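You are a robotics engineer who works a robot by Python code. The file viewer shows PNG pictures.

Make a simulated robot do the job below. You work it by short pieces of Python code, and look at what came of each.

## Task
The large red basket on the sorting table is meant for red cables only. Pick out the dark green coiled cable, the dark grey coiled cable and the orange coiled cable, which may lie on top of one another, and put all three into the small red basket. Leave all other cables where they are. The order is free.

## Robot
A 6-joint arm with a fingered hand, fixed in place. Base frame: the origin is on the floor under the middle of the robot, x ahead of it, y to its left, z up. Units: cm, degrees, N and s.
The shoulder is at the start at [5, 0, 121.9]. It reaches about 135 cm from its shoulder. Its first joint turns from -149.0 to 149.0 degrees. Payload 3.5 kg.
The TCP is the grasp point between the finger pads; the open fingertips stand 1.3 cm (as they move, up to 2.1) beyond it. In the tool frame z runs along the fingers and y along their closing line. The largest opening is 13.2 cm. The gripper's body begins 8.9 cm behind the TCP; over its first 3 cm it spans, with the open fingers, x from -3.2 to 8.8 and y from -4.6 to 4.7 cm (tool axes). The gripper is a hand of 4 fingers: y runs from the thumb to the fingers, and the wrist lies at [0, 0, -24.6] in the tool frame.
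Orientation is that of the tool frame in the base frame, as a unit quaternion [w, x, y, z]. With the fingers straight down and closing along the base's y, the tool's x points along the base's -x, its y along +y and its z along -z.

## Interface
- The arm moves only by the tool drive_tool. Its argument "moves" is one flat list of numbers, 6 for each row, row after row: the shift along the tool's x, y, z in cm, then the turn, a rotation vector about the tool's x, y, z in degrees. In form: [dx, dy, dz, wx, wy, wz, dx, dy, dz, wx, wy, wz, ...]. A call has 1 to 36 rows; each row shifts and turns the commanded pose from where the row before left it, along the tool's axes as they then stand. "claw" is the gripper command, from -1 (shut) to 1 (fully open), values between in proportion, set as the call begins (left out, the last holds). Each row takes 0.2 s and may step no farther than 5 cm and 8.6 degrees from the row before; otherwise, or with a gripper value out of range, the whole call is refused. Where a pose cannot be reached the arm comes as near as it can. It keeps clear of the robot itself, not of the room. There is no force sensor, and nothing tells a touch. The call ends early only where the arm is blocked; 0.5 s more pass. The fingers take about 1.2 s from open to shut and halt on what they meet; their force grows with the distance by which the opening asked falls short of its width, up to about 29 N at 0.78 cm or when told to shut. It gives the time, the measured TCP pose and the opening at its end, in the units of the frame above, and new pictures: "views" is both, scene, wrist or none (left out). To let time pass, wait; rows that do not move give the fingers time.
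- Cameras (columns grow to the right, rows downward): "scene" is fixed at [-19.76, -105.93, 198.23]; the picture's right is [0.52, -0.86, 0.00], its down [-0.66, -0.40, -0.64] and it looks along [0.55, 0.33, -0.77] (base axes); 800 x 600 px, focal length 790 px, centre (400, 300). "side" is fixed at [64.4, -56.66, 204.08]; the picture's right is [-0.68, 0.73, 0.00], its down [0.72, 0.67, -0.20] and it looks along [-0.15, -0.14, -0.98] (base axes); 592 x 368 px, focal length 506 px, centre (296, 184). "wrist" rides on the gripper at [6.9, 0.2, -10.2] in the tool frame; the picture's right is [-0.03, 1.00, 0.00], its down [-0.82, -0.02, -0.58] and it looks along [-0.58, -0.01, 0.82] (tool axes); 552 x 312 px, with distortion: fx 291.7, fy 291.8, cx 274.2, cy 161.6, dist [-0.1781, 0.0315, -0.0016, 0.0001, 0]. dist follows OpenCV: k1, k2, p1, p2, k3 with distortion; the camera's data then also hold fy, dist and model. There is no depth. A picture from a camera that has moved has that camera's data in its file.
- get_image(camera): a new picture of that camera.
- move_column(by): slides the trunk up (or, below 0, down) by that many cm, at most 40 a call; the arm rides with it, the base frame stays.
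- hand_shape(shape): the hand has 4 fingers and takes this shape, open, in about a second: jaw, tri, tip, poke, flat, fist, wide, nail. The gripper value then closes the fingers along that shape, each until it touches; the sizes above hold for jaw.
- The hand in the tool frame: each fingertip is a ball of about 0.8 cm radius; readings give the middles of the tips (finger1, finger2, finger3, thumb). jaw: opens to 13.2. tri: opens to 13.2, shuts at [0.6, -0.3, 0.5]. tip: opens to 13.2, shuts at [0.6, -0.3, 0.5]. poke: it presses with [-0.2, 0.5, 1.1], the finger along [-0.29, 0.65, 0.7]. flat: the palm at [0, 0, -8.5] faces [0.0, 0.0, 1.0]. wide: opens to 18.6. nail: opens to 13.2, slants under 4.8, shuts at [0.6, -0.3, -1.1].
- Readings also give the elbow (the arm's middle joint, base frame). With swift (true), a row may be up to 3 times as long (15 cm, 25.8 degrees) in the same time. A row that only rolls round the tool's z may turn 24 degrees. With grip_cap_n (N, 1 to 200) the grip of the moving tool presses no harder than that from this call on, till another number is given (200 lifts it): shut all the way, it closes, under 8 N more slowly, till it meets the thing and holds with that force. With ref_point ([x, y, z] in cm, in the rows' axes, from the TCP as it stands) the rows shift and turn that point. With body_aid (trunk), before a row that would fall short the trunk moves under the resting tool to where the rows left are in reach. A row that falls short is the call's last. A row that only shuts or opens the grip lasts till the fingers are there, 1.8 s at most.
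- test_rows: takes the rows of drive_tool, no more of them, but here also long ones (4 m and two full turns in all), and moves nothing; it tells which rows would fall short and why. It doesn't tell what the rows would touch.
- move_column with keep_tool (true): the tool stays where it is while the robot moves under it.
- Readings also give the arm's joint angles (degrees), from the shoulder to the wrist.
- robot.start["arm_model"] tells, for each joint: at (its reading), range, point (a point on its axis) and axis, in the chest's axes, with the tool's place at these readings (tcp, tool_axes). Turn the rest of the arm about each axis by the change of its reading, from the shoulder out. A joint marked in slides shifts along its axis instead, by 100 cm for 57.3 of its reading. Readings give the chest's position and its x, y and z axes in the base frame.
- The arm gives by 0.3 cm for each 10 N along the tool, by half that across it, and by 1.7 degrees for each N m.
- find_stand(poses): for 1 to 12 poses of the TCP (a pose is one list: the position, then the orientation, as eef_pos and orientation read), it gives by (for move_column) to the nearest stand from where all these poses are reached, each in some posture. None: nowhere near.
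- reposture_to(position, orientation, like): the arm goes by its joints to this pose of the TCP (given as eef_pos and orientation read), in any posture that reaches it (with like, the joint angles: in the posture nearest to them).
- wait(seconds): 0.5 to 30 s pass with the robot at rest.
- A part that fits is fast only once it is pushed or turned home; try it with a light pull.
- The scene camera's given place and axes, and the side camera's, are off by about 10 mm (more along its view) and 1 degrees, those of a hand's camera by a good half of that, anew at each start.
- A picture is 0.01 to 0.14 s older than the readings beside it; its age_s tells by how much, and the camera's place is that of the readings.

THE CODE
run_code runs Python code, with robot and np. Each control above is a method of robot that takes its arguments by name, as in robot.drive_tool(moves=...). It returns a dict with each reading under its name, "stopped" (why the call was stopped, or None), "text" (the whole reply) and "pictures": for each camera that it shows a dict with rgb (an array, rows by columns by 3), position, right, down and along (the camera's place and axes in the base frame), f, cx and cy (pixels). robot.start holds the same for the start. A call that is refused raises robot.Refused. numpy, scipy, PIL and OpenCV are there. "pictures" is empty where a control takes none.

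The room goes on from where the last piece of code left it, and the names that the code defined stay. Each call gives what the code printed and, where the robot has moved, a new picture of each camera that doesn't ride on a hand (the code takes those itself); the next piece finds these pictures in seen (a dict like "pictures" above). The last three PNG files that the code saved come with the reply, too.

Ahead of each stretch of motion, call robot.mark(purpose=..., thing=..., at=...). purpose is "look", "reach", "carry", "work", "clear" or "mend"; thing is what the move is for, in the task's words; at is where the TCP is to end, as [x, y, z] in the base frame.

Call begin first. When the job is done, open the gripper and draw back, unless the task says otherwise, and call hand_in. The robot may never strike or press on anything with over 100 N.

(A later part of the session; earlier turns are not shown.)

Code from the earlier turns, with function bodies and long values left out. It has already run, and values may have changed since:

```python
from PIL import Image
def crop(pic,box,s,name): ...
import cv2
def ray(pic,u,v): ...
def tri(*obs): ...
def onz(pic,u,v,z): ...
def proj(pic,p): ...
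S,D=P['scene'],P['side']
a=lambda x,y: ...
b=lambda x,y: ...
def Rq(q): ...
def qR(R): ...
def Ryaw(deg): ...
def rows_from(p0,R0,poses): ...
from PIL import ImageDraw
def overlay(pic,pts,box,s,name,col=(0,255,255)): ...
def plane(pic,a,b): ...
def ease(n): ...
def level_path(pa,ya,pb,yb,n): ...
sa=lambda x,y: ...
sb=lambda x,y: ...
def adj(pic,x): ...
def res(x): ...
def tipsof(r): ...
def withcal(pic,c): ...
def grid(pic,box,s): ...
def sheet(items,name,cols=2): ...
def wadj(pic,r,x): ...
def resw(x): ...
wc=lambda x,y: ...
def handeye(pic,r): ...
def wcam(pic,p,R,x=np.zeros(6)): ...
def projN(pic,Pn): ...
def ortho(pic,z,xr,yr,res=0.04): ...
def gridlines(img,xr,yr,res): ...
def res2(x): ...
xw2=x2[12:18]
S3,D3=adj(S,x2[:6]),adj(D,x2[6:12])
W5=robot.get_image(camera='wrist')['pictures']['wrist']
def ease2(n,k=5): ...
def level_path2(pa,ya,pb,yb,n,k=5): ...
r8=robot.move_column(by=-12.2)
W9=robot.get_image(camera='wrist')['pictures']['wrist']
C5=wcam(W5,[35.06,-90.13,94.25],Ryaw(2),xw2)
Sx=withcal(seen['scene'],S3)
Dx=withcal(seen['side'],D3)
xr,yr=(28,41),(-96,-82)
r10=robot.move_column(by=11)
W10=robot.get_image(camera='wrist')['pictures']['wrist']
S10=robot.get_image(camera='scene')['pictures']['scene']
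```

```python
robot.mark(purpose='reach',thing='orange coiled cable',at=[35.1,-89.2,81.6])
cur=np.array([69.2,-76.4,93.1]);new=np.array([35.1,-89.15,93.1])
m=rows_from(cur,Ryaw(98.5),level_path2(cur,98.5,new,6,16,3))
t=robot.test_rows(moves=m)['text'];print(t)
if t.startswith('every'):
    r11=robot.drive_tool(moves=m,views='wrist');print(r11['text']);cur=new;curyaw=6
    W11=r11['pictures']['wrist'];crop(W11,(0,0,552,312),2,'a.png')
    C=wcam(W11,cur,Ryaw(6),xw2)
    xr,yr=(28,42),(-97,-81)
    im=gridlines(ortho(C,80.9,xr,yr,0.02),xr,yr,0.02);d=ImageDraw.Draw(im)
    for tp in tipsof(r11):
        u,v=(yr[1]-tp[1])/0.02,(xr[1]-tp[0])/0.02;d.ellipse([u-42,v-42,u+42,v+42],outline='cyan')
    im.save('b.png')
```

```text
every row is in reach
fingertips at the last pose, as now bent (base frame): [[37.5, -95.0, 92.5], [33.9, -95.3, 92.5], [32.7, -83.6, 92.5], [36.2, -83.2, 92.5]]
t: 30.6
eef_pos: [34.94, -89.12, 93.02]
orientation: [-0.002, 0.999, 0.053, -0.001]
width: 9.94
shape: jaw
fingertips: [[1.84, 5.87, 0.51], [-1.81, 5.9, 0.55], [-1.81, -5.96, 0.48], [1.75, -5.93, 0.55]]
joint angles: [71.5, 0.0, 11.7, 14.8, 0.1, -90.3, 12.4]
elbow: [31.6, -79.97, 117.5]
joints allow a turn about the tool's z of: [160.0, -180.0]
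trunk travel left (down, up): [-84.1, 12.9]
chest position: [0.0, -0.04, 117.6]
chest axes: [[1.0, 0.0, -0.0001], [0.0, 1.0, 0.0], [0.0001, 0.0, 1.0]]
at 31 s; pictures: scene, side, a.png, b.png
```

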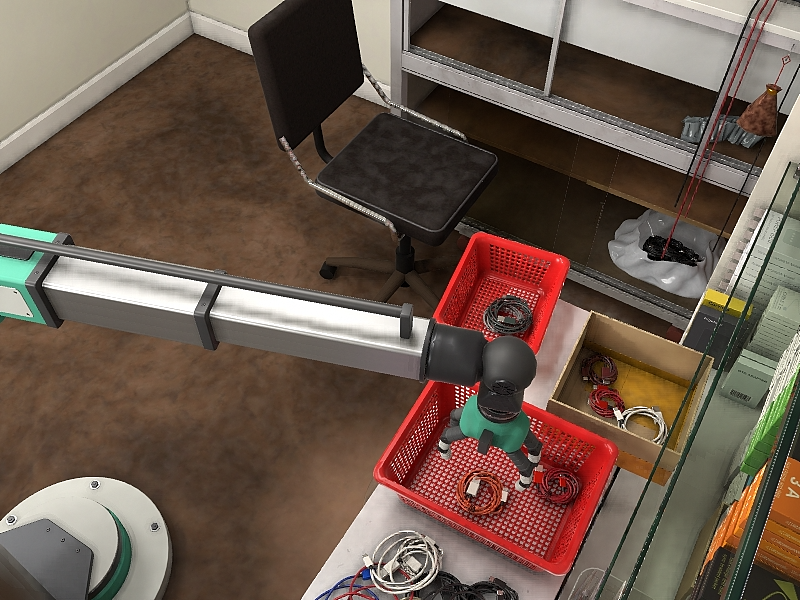

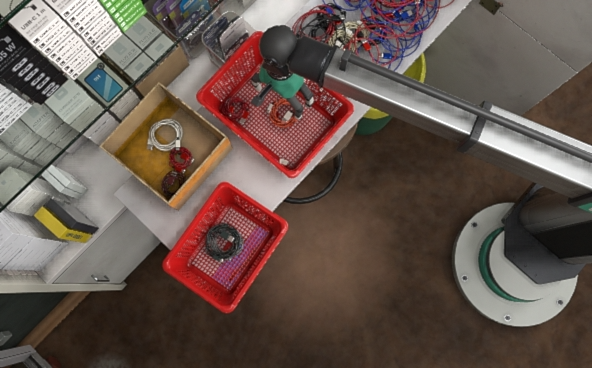

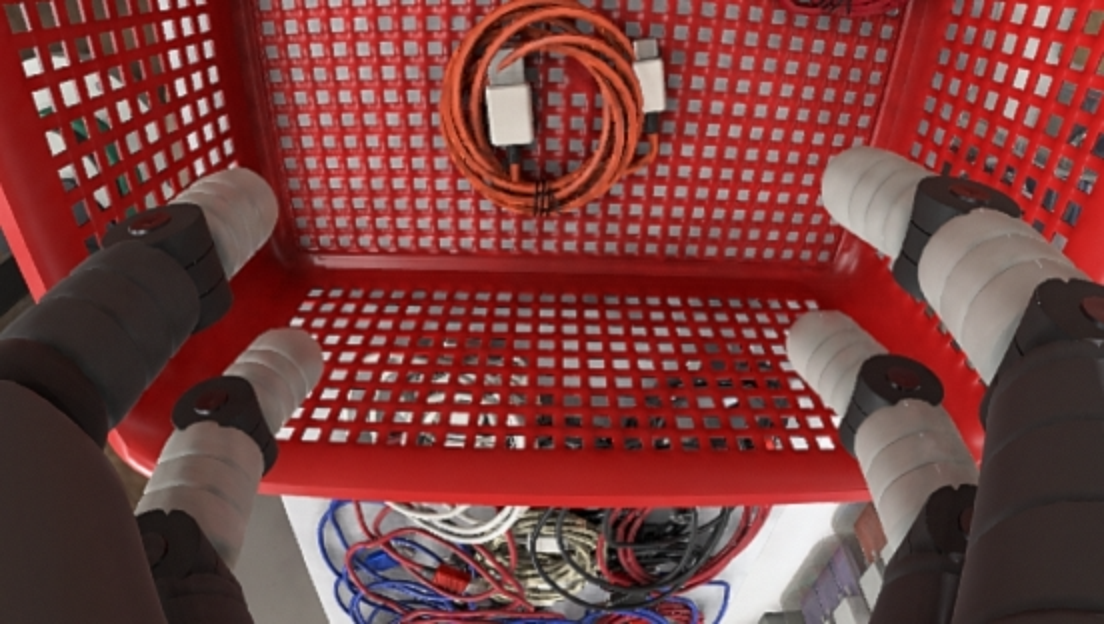

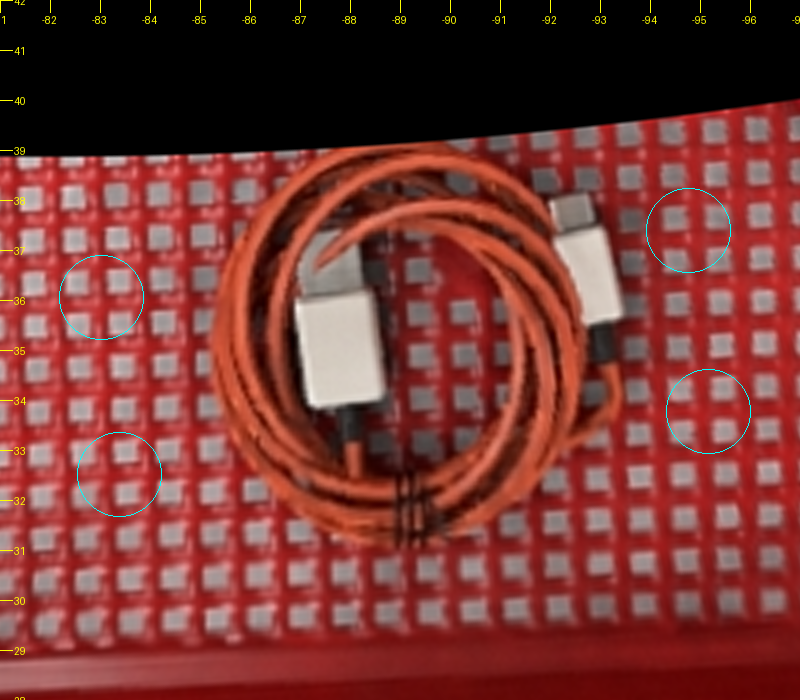

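```python
r12=robot.move_column(by=-11.35);print(r12['text'])
if r12['stopped'] is None:
    r13=robot.drive_tool(moves=[0]*6,claw=-1,grip_cap_n=10,views='both');print(r13['text'])
    crop(r13['pictures']['wrist'],(0,0,552,312),2,'a.png')
    crop(r13['pictures']['scene'],(420,420,550,540),8,'b.png')
```

```text
t: 32.4
eef_pos: [34.98, -89.21, 81.7]
orientation: [-0.001, 0.999, 0.054, 0.0]
width: 9.94
shape: jaw
fingertips: [[1.84, 5.87, 0.51], [-1.81, 5.9, 0.55], [-1.81, -5.96, 0.48], [1.75, -5.93, 0.55]]
joint angles: [71.4, 0.0, 11.7, 14.8, 0.0, -90.1, 12.4]
elbow: [31.72, -80.14, 106.42]
trunk travel left (down, up): [-72.8, 24.2]
chest position: [0.1, 0.02, 106.23]
chest axes: [[1.0, 0.0, 0.0], [0.0, 1.0, 0.0], [0.0, 0.0, 1.0]]
t: 34.5
eef_pos: [34.99, -89.22, 81.74]
orientation: [0.0, 0.999, 0.054, 0.0]
width: 6.82
shape: jaw
fingertips: [[1.79, 4.49, 0.55], [-1.83, 3.62, 0.57], [-1.81, -4.37, 0.39], [1.89, -4.31, 0.54]]
joint angles: [71.4, 0.0, 11.7, 14.8, 0.0, -90.1, 12.4]
elbow: [31.72, -80.14, 106.42]
joints allow a turn about the tool's z of: [160.0, -180.0]
trunk travel left (down, up): [-72.8, 24.2]
chest position: [0.09, 0.05, 106.24]
chest axes: [[1.0, 0.0, 0.0001], [0.0, 1.0, -0.0004], [-0.0001, 0.0004, 1.0]]
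at 35 s; pictures: scene, side, a.png, b.png
```

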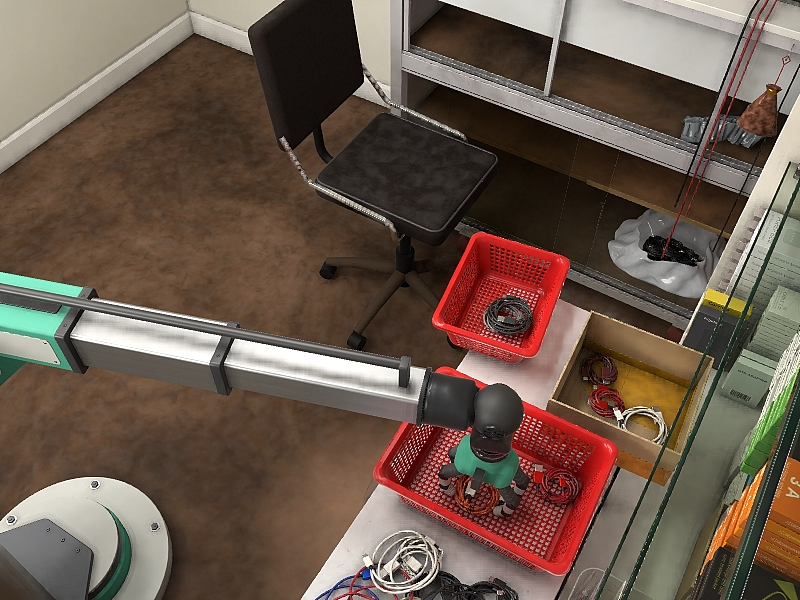

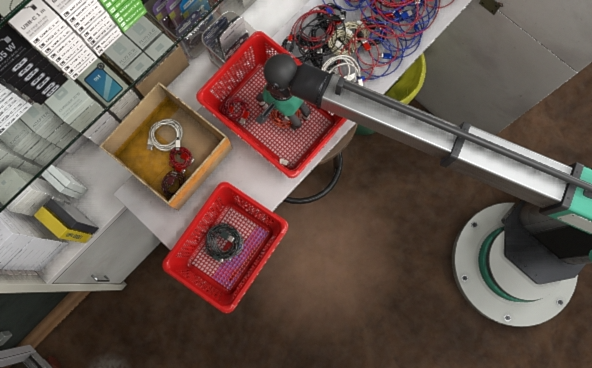

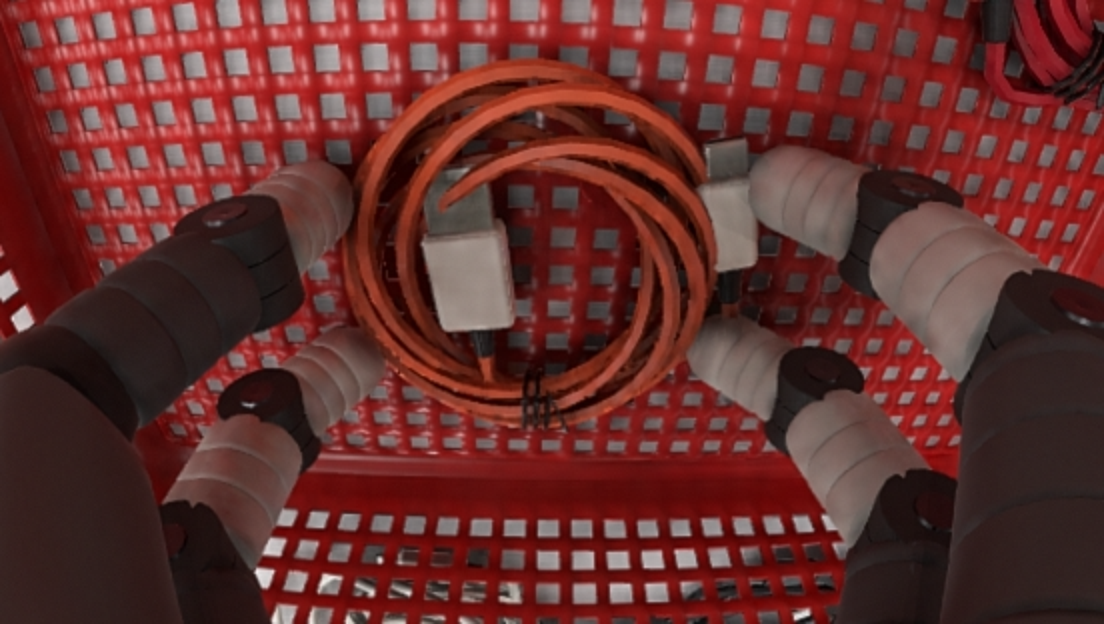

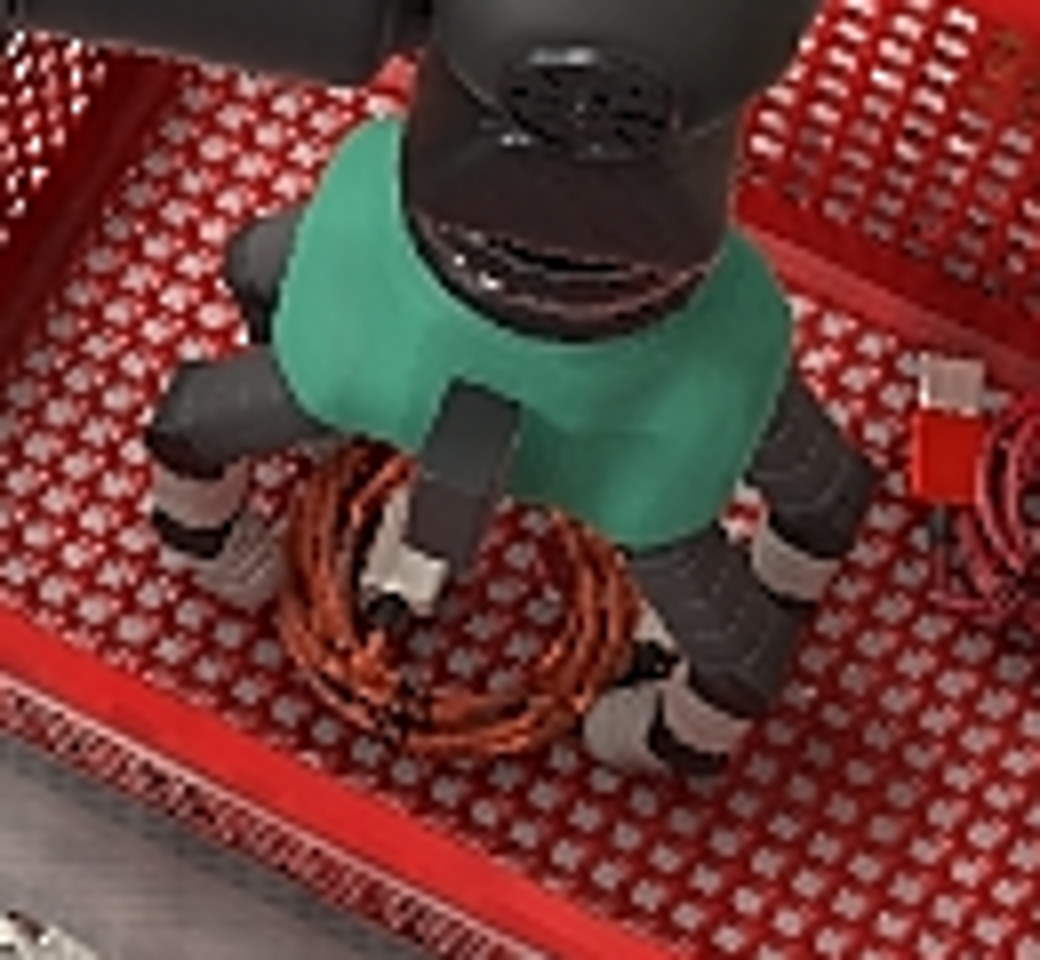

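```python
W13=r13['pictures']['wrist']
E=wcam(W11,[35.0,-89.15,93.03],Ryaw(6.1),xw2);F=wcam(W13,[35.0,-89.2,81.68],Ryaw(6.1),xw2)
for xr_,yr_ in(((31,33),(-85,-81.5)),((38,39),(-85,-81)),((37.8,39.5),(-97,-94)),((30.2,31),(-92,-86)),((34,35.5),(-90.8,-89.3))):
    best=[]
    for z in np.arange(79,82,0.05):
        i1=ortho(E,z,xr_,yr_)[...,1].astype(float);i2=ortho(F,z,xr_,yr_)[...,1].astype(float)
        best.append((np.corrcoef(i1.ravel(),i2.ravel())[0,1],z))
    print(xr_,yr_,np.round(sorted(best)[::-1][:2],2).tolist())
xr,yr=(29,41),(-96,-82)
sheet([gridlines(ortho(c,z,xr,yr,0.025),xr,yr,0.025) for c,z in((E,80.7),(F,80.7),(E,81.2),(F,81.2))],'a.png')
crop(W13,(150,20,420,230),4,'b.png')
```

```text
(31, 33) (-85, -81.5) [[0.27, 80.3], [0.27, 80.25]]
(38, 39) (-85, -81) [[0.33, 80.15], [0.33, 80.2]]
(37.8, 39.5) (-97, -94) [[0.61, 80.25], [0.61, 80.2]]
(30.2, 31) (-92, -86) [[0.48, 80.5], [0.48, 80.55]]
(34, 35.5) (-90.8, -89.3) [[0.88, 80.5], [0.88, 80.55]]
at 35 s; pictures: a.png, b.png
```

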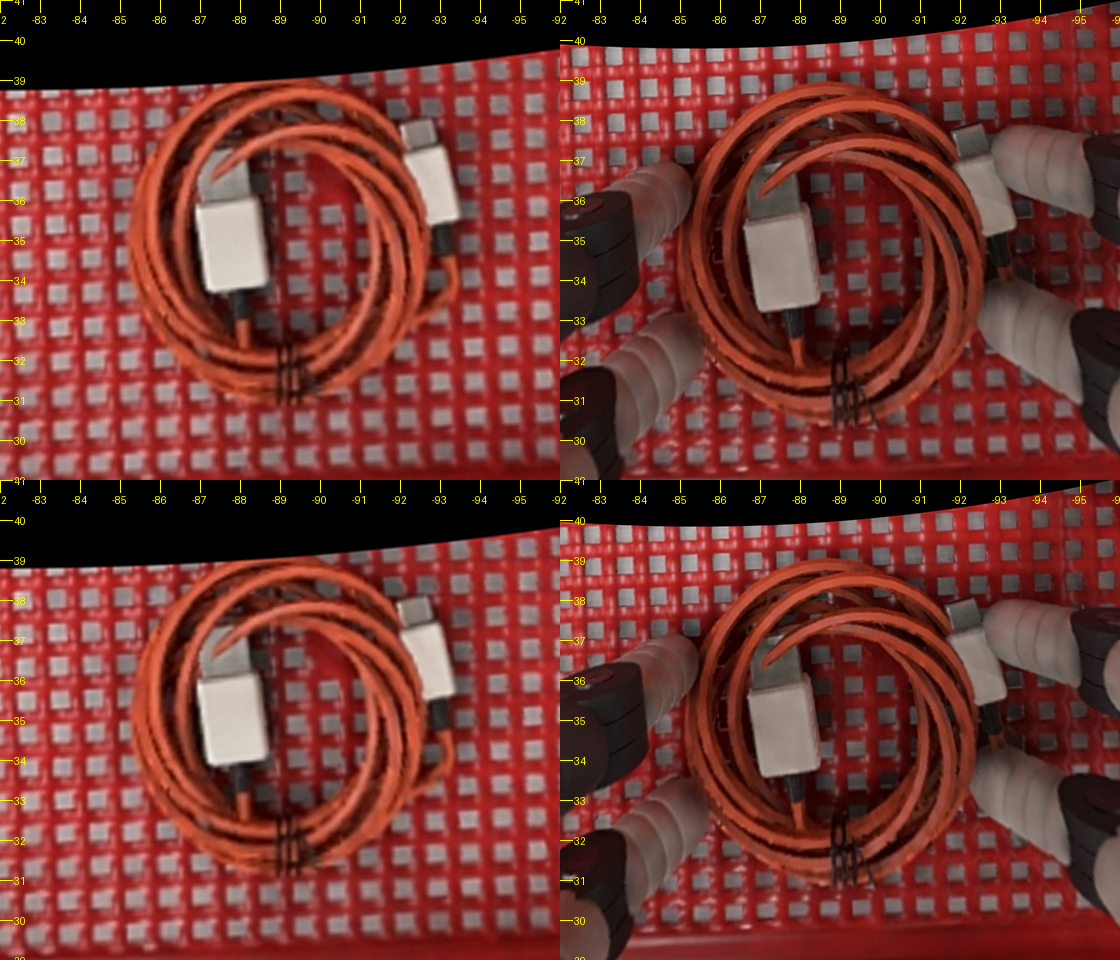

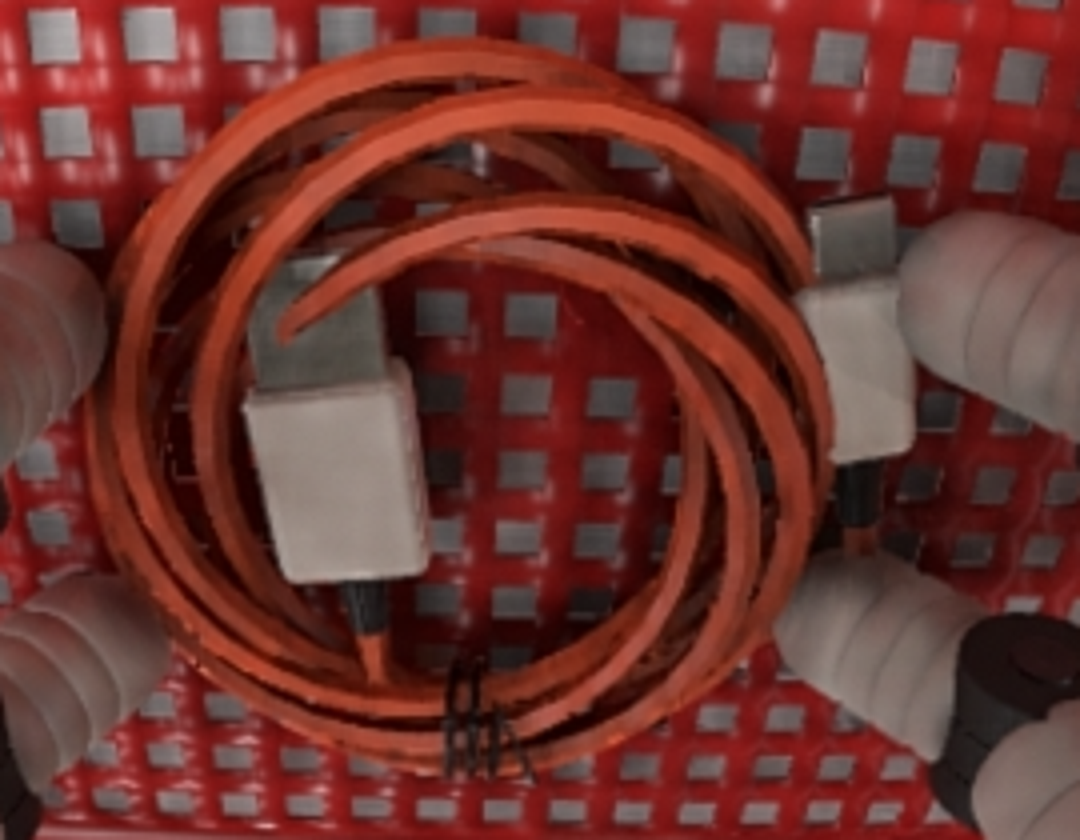

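```python
robot.mark(purpose='carry',thing='orange coiled cable to the small red basket',at=[69.2,-76.6,84.3])
r14=robot.move_column(by=12);print(r14['text'])
W14=robot.get_image(camera='wrist')['pictures']['wrist'];crop(W14,(0,0,552,312),2,'a.png')
crop(robot.get_image(camera='scene')['pictures']['scene'],(430,400,560,530),8,'b.png')
```

```text
t: 36.4
eef_pos: [34.97, -89.24, 93.71]
orientation: [-0.001, 0.999, 0.054, 0.0]
width: 6.77
shape: jaw
fingertips: [[1.75, 4.29, 0.53], [-1.83, 3.62, 0.57], [-1.81, -4.37, 0.39], [1.89, -4.31, 0.54]]
joint angles: [71.4, 0.0, 11.7, 14.8, 0.0, -90.1, 12.4]
elbow: [31.69, -79.91, 118.45]
trunk travel left (down, up): [-84.8, 12.2]
chest position: [0.04, 0.07, 118.25]
chest axes: [[1.0, 0.0, 0.0], [0.0, 1.0, 0.0001], [0.0, -0.0001, 1.0]]
at 36 s; pictures: scene, side, a.png, b.png
```

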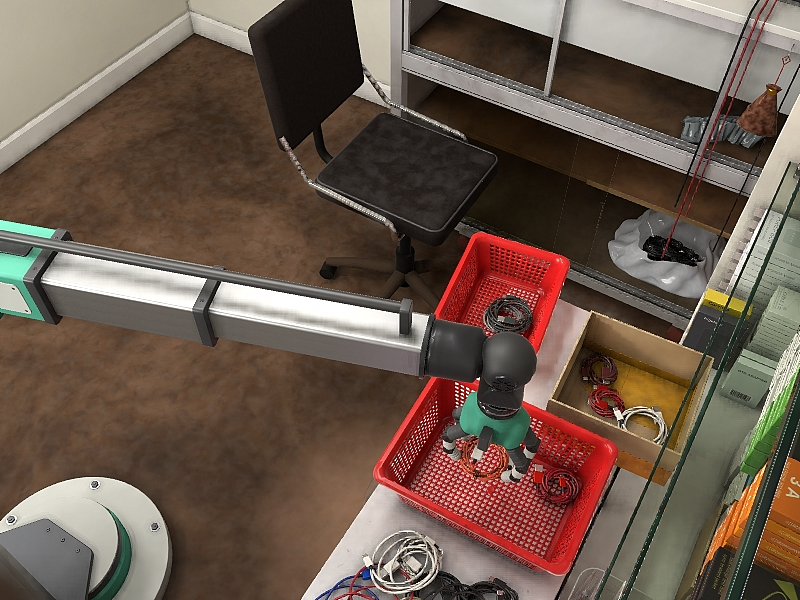

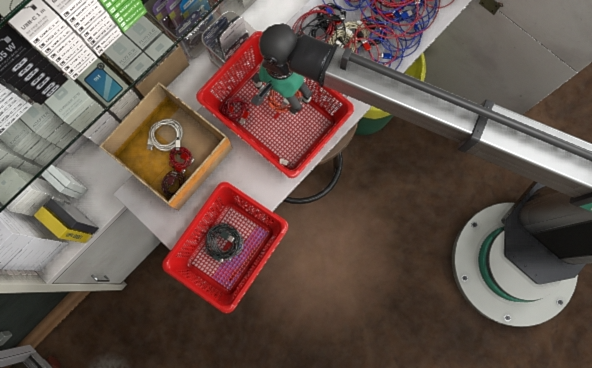

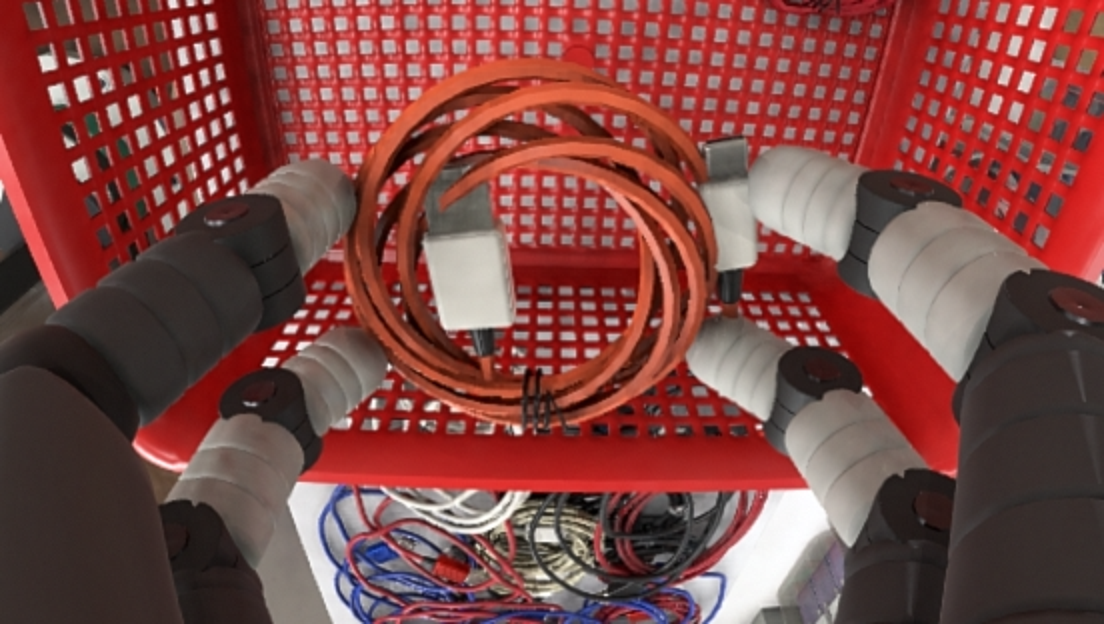

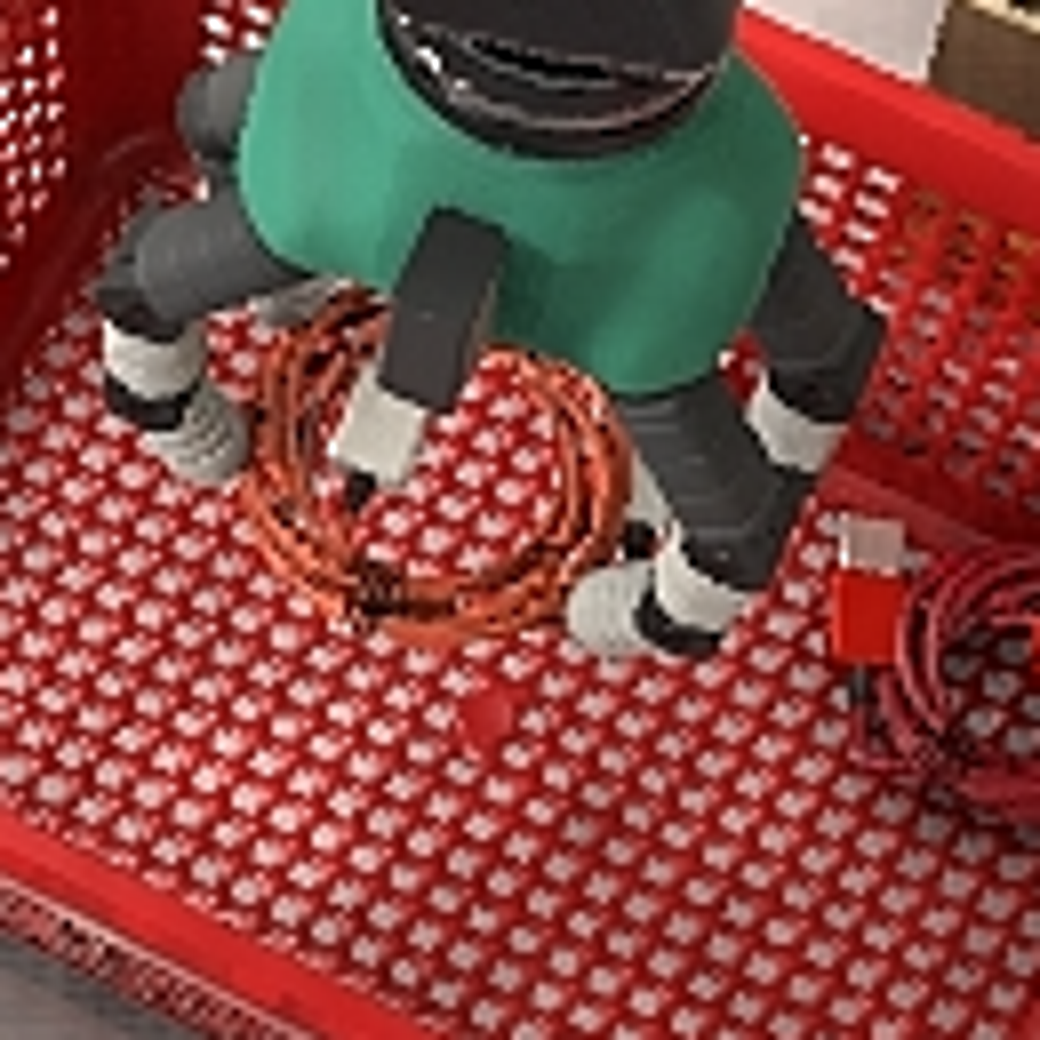

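```python
G9=wcam(W9,[69.1,-76.5,82.05],Ryaw(98.5),xw2);G10=wcam(W10,[69.1,-76.5,93.05],Ryaw(98.5),xw2)
h=lambda x,y:(x/2-.5,y/2-.5)
for n,o1,o2 in[('gm',(463,295),(498,119)),('gp',(482,365),(506,165)),('usbc',(770,222),(662,80)),('tie',(562,470),(556,248)),('left',(332,310),(425,150)),('grey usbc',(685,120),(617,33))]:
    print(n,*tri((G9,*h(*o1)),(G10,*h(*o2))))
Sx=withcal(seen['scene'],S3);Dx=withcal(seen['side'],D3)
xr,yr=(62,76),(-84,-70)
sheet([gridlines(ortho(c,z,xr,yr,0.025),xr,yr,0.025) for c,z in((G9,82.4),(G10,82.4),(Sx,82.4),(Dx,82.4))],'a.png')
```

```text
gm [ 67.45 -76.26  82.83] [0.04, 0.04]
gp [ 67.84 -77.89  82.7 ] [0.04, 0.04]
usbc [ 72.68 -74.44  82.37] [0.05, 0.05]
tie [ 69.92 -81.14  82.34] [0.05, 0.05]
left [ 64.59 -78.13  81.07] [0.11, 0.11]
grey usbc [ 71.14 -73.28  80.98] [0.02, 0.02]
at 36 s; pictures: a.png
```

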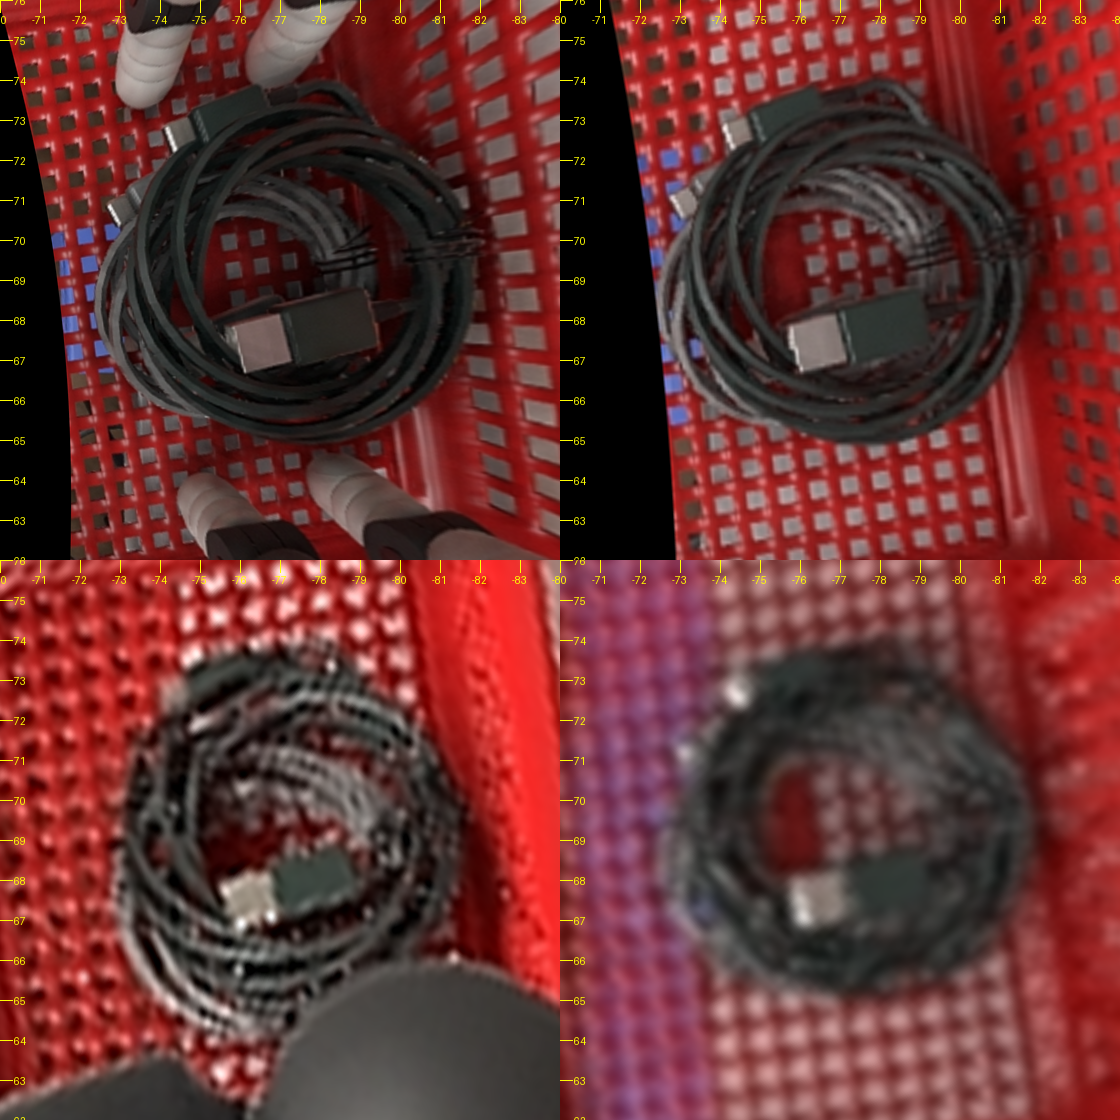

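```python
cur=np.array([35.0,-89.2,93.7]);new=np.array([69.35,-76.95,93.7])
m=rows_from(cur,Ryaw(6.1),level_path2(cur,6.1,new,98.5,19))
t=robot.test_rows(moves=m)['text'];print(t)
if t.startswith('every'):
    robot.mark(purpose='carry',thing='orange coiled cable to the small red basket',at=[69.35,-76.95,84.35])
    r15=robot.drive_tool(moves=m,views='wrist');print(r15['text']);cur=new
    crop(r15['pictures']['wrist'],(0,0,552,312),2,'a.png')
    if r15['stopped'] is None and abs(r15['width']-6.77)<0.3 and np.linalg.norm(np.array(r15['eef_pos'])-new)<0.5:
        r16=robot.move_column(by=-9.35);print(r16['text'])
        crop(robot.get_image(camera='wrist')['pictures']['wrist'],(0,0,552,312),2,'b.png')
        crop(robot.get_image(camera='scene')['pictures']['scene'],(410,190,610,390),5,'c.png')
```

```text
every row is in reach
fingertips at the last pose, as now bent (base frame): [[73.3, -74.6, 93.2], [73.1, -78.3, 93.2], [65.2, -79.4, 93.2], [64.7, -75.8, 93.2]]
t: 40.8
eef_pos: [69.43, -76.97, 93.65]
orientation: [-0.001, 0.653, 0.757, 0.001]
width: 6.76
shape: jaw
fingertips: [[1.75, 4.29, 0.53], [-1.83, 3.62, 0.57], [-1.81, -4.37, 0.39], [1.89, -4.31, 0.54]]
joint angles: [50.1, 0.0, 13.6, 16.4, 0.0, -90.1, -58.5]
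elbow: [62.74, -69.24, 118.17]
joints allow a turn about the tool's z of: [230.0, -110.0]
trunk travel left (down, up): [-84.8, 12.2]
chest position: [0.04, 0.08, 118.24]
chest axes: [[1.0, 0.0, 0.0], [0.0, 1.0, 0.0], [0.0, 0.0, 1.0]]
t: 42.5
eef_pos: [69.21, -76.84, 84.23]
orientation: [0.0, 0.654, 0.757, 0.001]
width: 6.76
shape: jaw
fingertips: [[1.75, 4.29, 0.53], [-1.83, 3.62, 0.57], [-1.81, -4.37, 0.39], [1.89, -4.31, 0.54]]
joint angles: [50.1, 0.0, 13.6, 16.4, 0.0, -90.1, -58.5]
elbow: [62.95, -69.41, 108.81]
trunk travel left (down, up): [-75.4, 21.6]
chest position: [-0.08, -0.05, 108.95]
chest axes: [[1.0, 0.0, -0.0001], [0.0, 1.0, 0.0], [0.0001, 0.0, 1.0]]
at 42 s; pictures: scene, side, a.png, b.png, c.png
```

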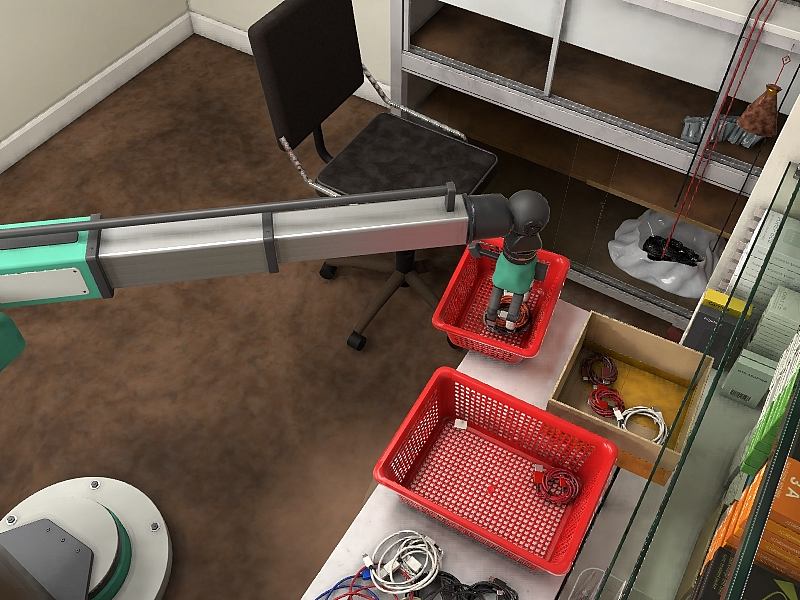

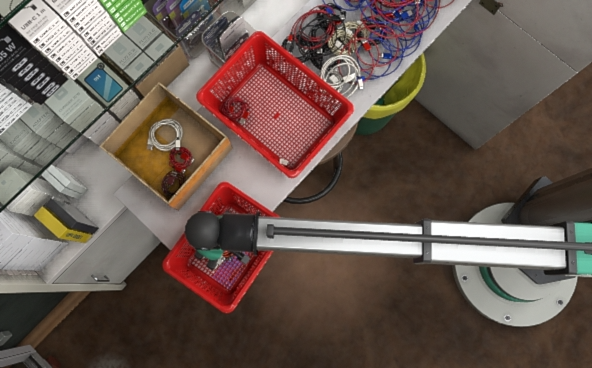

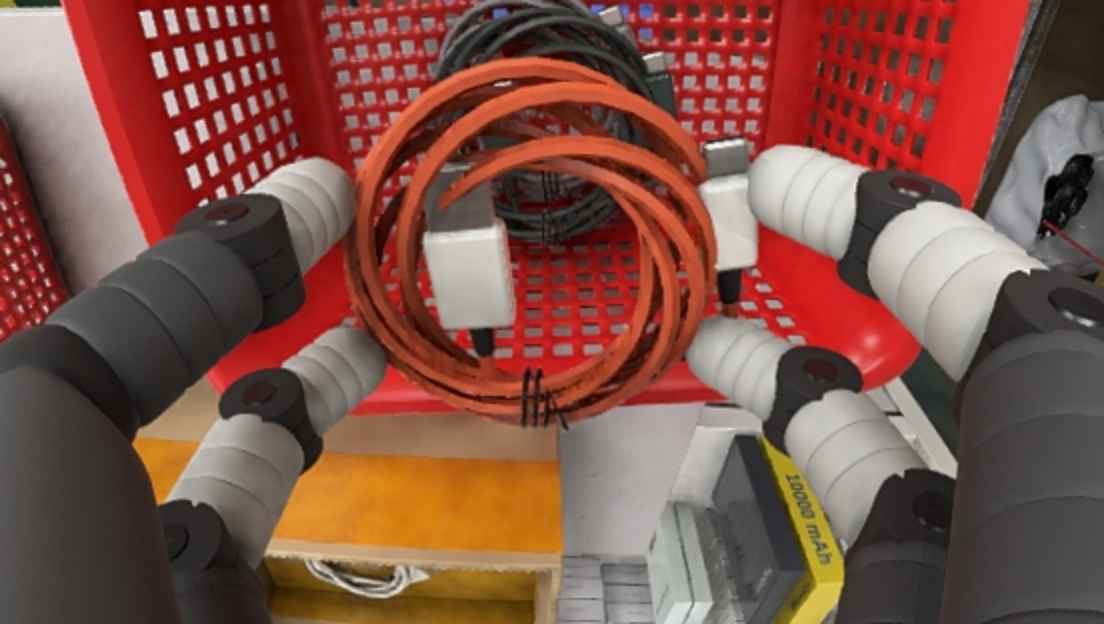

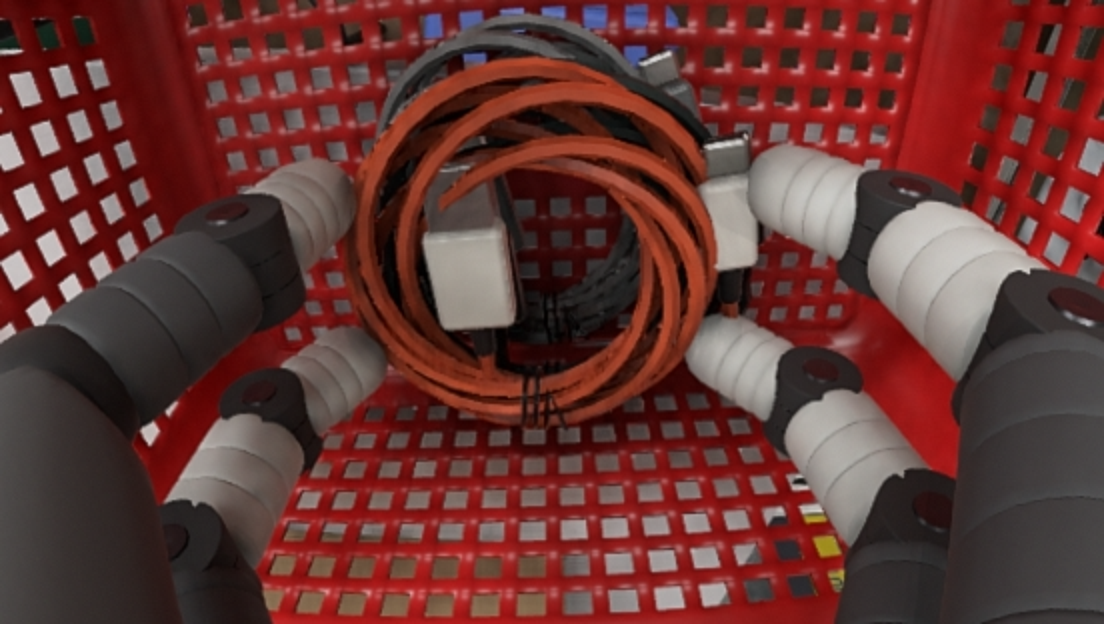

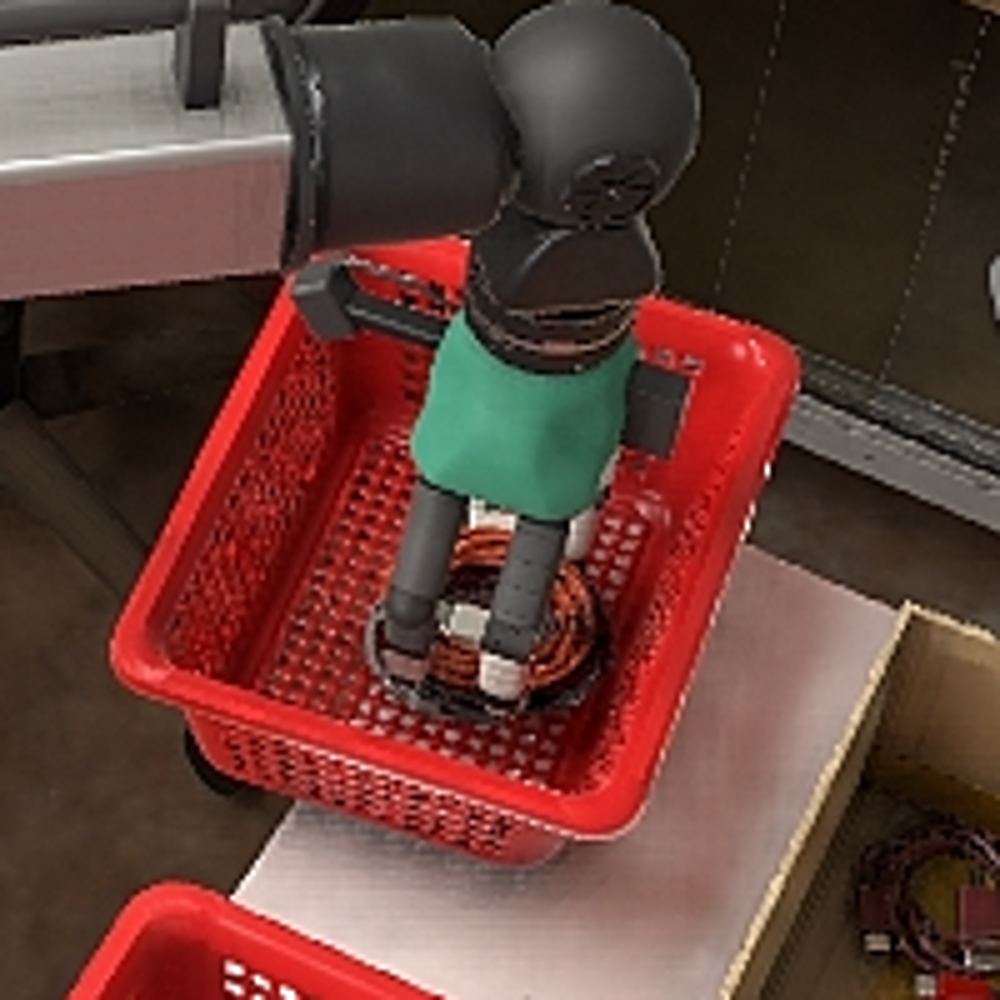

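```python
robot.mark(purpose='clear',thing='orange coiled cable',at=[69.3,-76.9,99.3])
r17=robot.drive_tool(moves=[0]*6,claw=10.2/6.6-1);print(r17['width'],r17['stopped'])
if r17['width']>9.3:
    r18=robot.move_column(by=15);print(r18['text'])
crop(robot.get_image(camera='wrist')['pictures']['wrist'],(0,0,552,312),2,'a.png')
crop(robot.get_image(camera='scene')['pictures']['scene'],(410,190,610,390),5,'b.png')
```

```text
10.18 None
t: 46.3
eef_pos: [69.28, -76.95, 99.35]
orientation: [0.0, 0.654, 0.757, 0.001]
width: 10.18
shape: jaw
fingertips: [[1.75, 5.86, 0.56], [-1.85, 5.91, 0.51], [-1.77, -5.91, 0.52], [1.87, -5.91, 0.6]]
joint angles: [50.2, 0.0, 13.6, 16.4, 0.1, -90.1, -58.5]
elbow: [62.69, -69.45, 123.79]
trunk travel left (down, up): [-90.4, 6.6]
chest position: [0.08, -0.06, 123.88]
chest axes: [[1.0, 0.0, 0.0], [0.0, 1.0, 0.0], [0.0, 0.0, 1.0]]
at 46 s; pictures: scene, side, a.png, b.png
```

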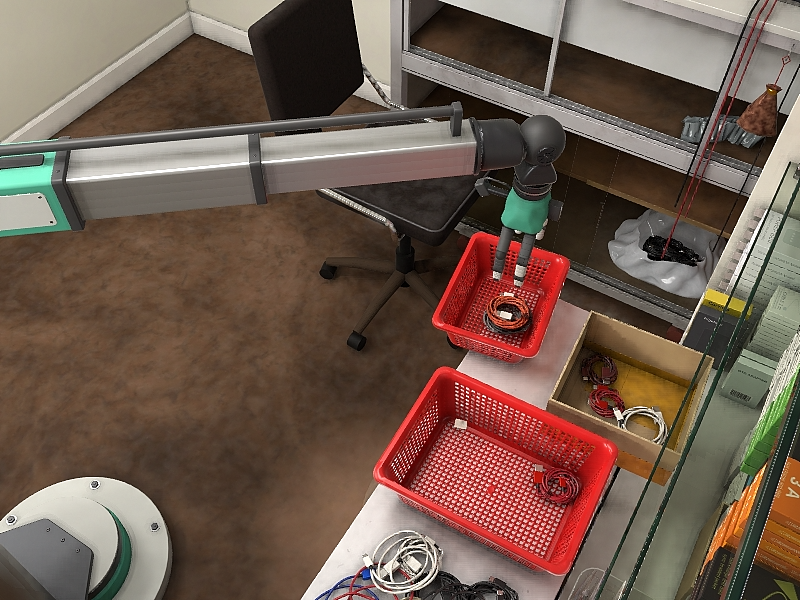

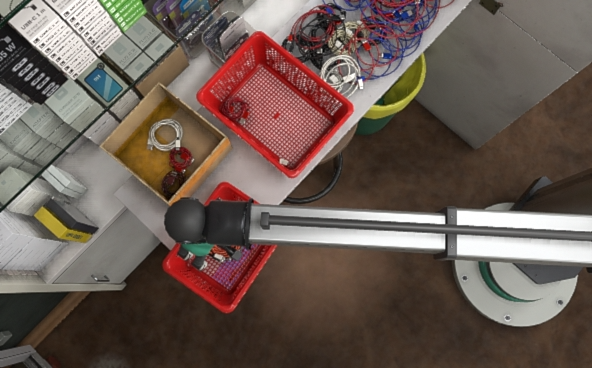

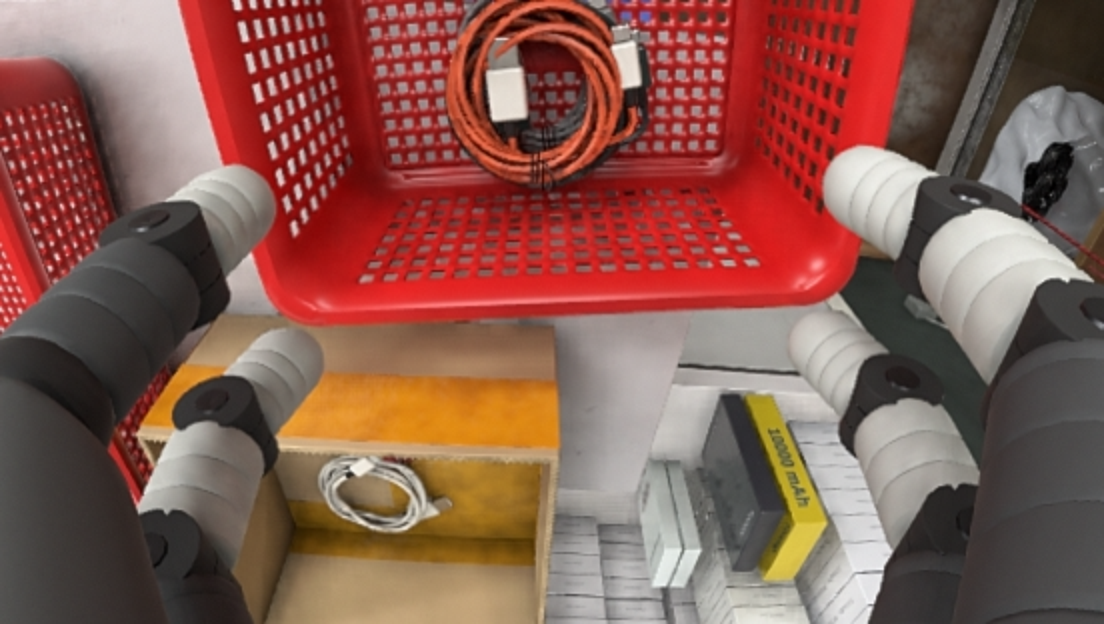

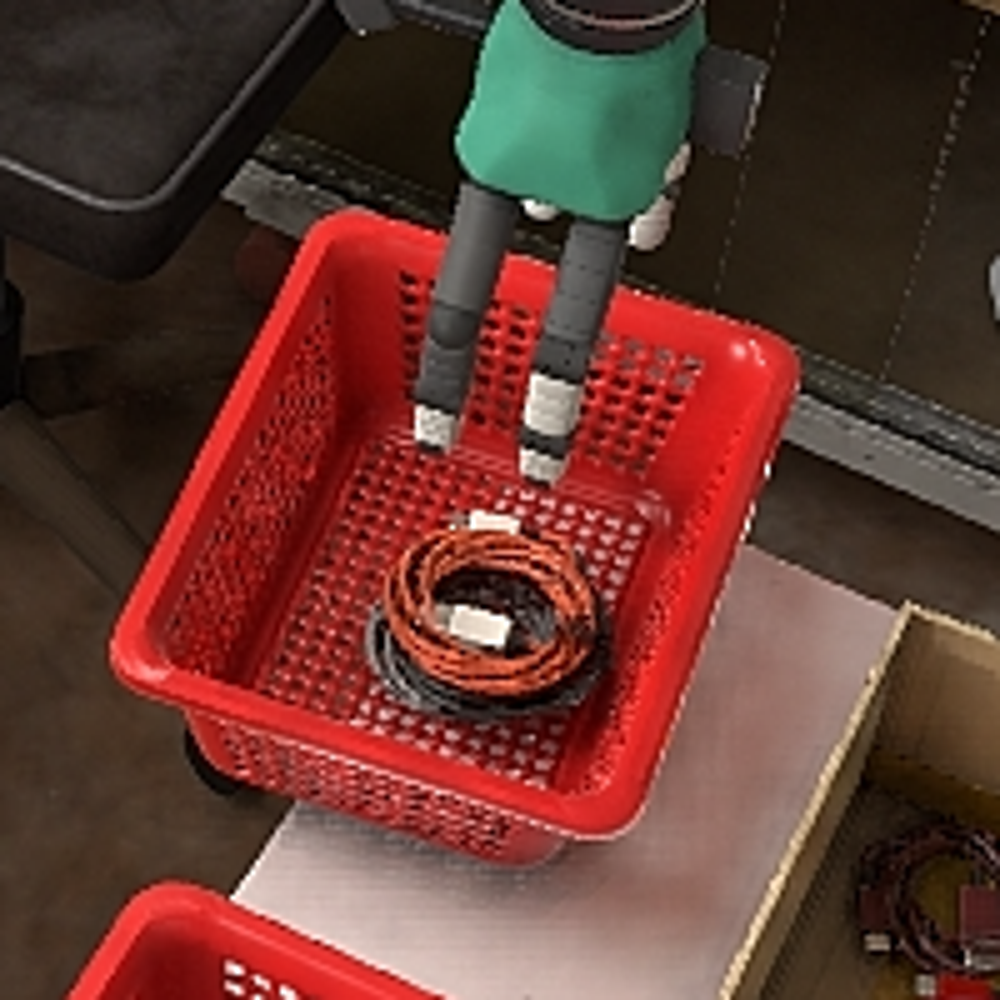

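```python
cur=np.array([69.3,-76.95,99.35]);new=np.array([55.0,-54.0,99.35])
m=rows_from(cur,Ryaw(98.5),level_path2(cur,98.5,new,98.5,11,3))
t=robot.test_rows(moves=m)['text'];print(t)
if t.startswith('every'):
    robot.mark(purpose='clear',thing='small red basket',at=new.tolist())
    r19=robot.drive_tool(moves=m,claw=1,views='scene');print(r19['text'])
Se=robot.get_image(camera='scene')['pictures']['scene'];De=robot.get_image(camera='side')['pictures']['side']
sheet([grid(S,(300,220,740,600),2),grid(Se,(300,220,740,600),2)],'a.png')
sheet([grid(D,(90,0,440,320),2),grid(De,(90,0,440,320),2)],'b.png')
df=np.abs(cv2.GaussianBlur(Se['rgb'],(3,3),0).astype(int)-cv2.GaussianBlur(S['rgb'],(3,3),0)).max(2)
Image.fromarray(np.clip(df*3,0,255).astype('u1')).save('c.png')
```

```text
every row is in reach
fingertips at the last pose, as now bent (base frame): [[60.6, -51.4, 98.8], [61.1, -54.9, 98.8], [49.4, -56.7, 98.8], [48.9, -53.0, 98.7]]
t: 48.8
eef_pos: [54.91, -54.09, 99.3]
orientation: [0.001, 0.654, 0.757, 0.001]
width: 13.19
shape: jaw
fingertips: [[1.77, 7.45, 0.49], [-1.85, 7.47, 0.49], [-1.77, -7.39, 0.46], [1.89, -7.47, 0.63]]
joint angles: [47.3, 0.0, 6.0, 8.6, 0.0, -90.0, -55.6]
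elbow: [47.98, -46.57, 123.96]
joints allow a turn about the tool's z of: [220.0, -110.0]
trunk travel left (down, up): [-90.4, 6.6]
chest position: [0.08, -0.05, 123.92]
chest axes: [[1.0, 0.0, 0.0], [0.0, 1.0, -0.0001], [0.0, 0.0001, 1.0]]
at 49 s; pictures: scene, side, a.png, b.png, c.png
```

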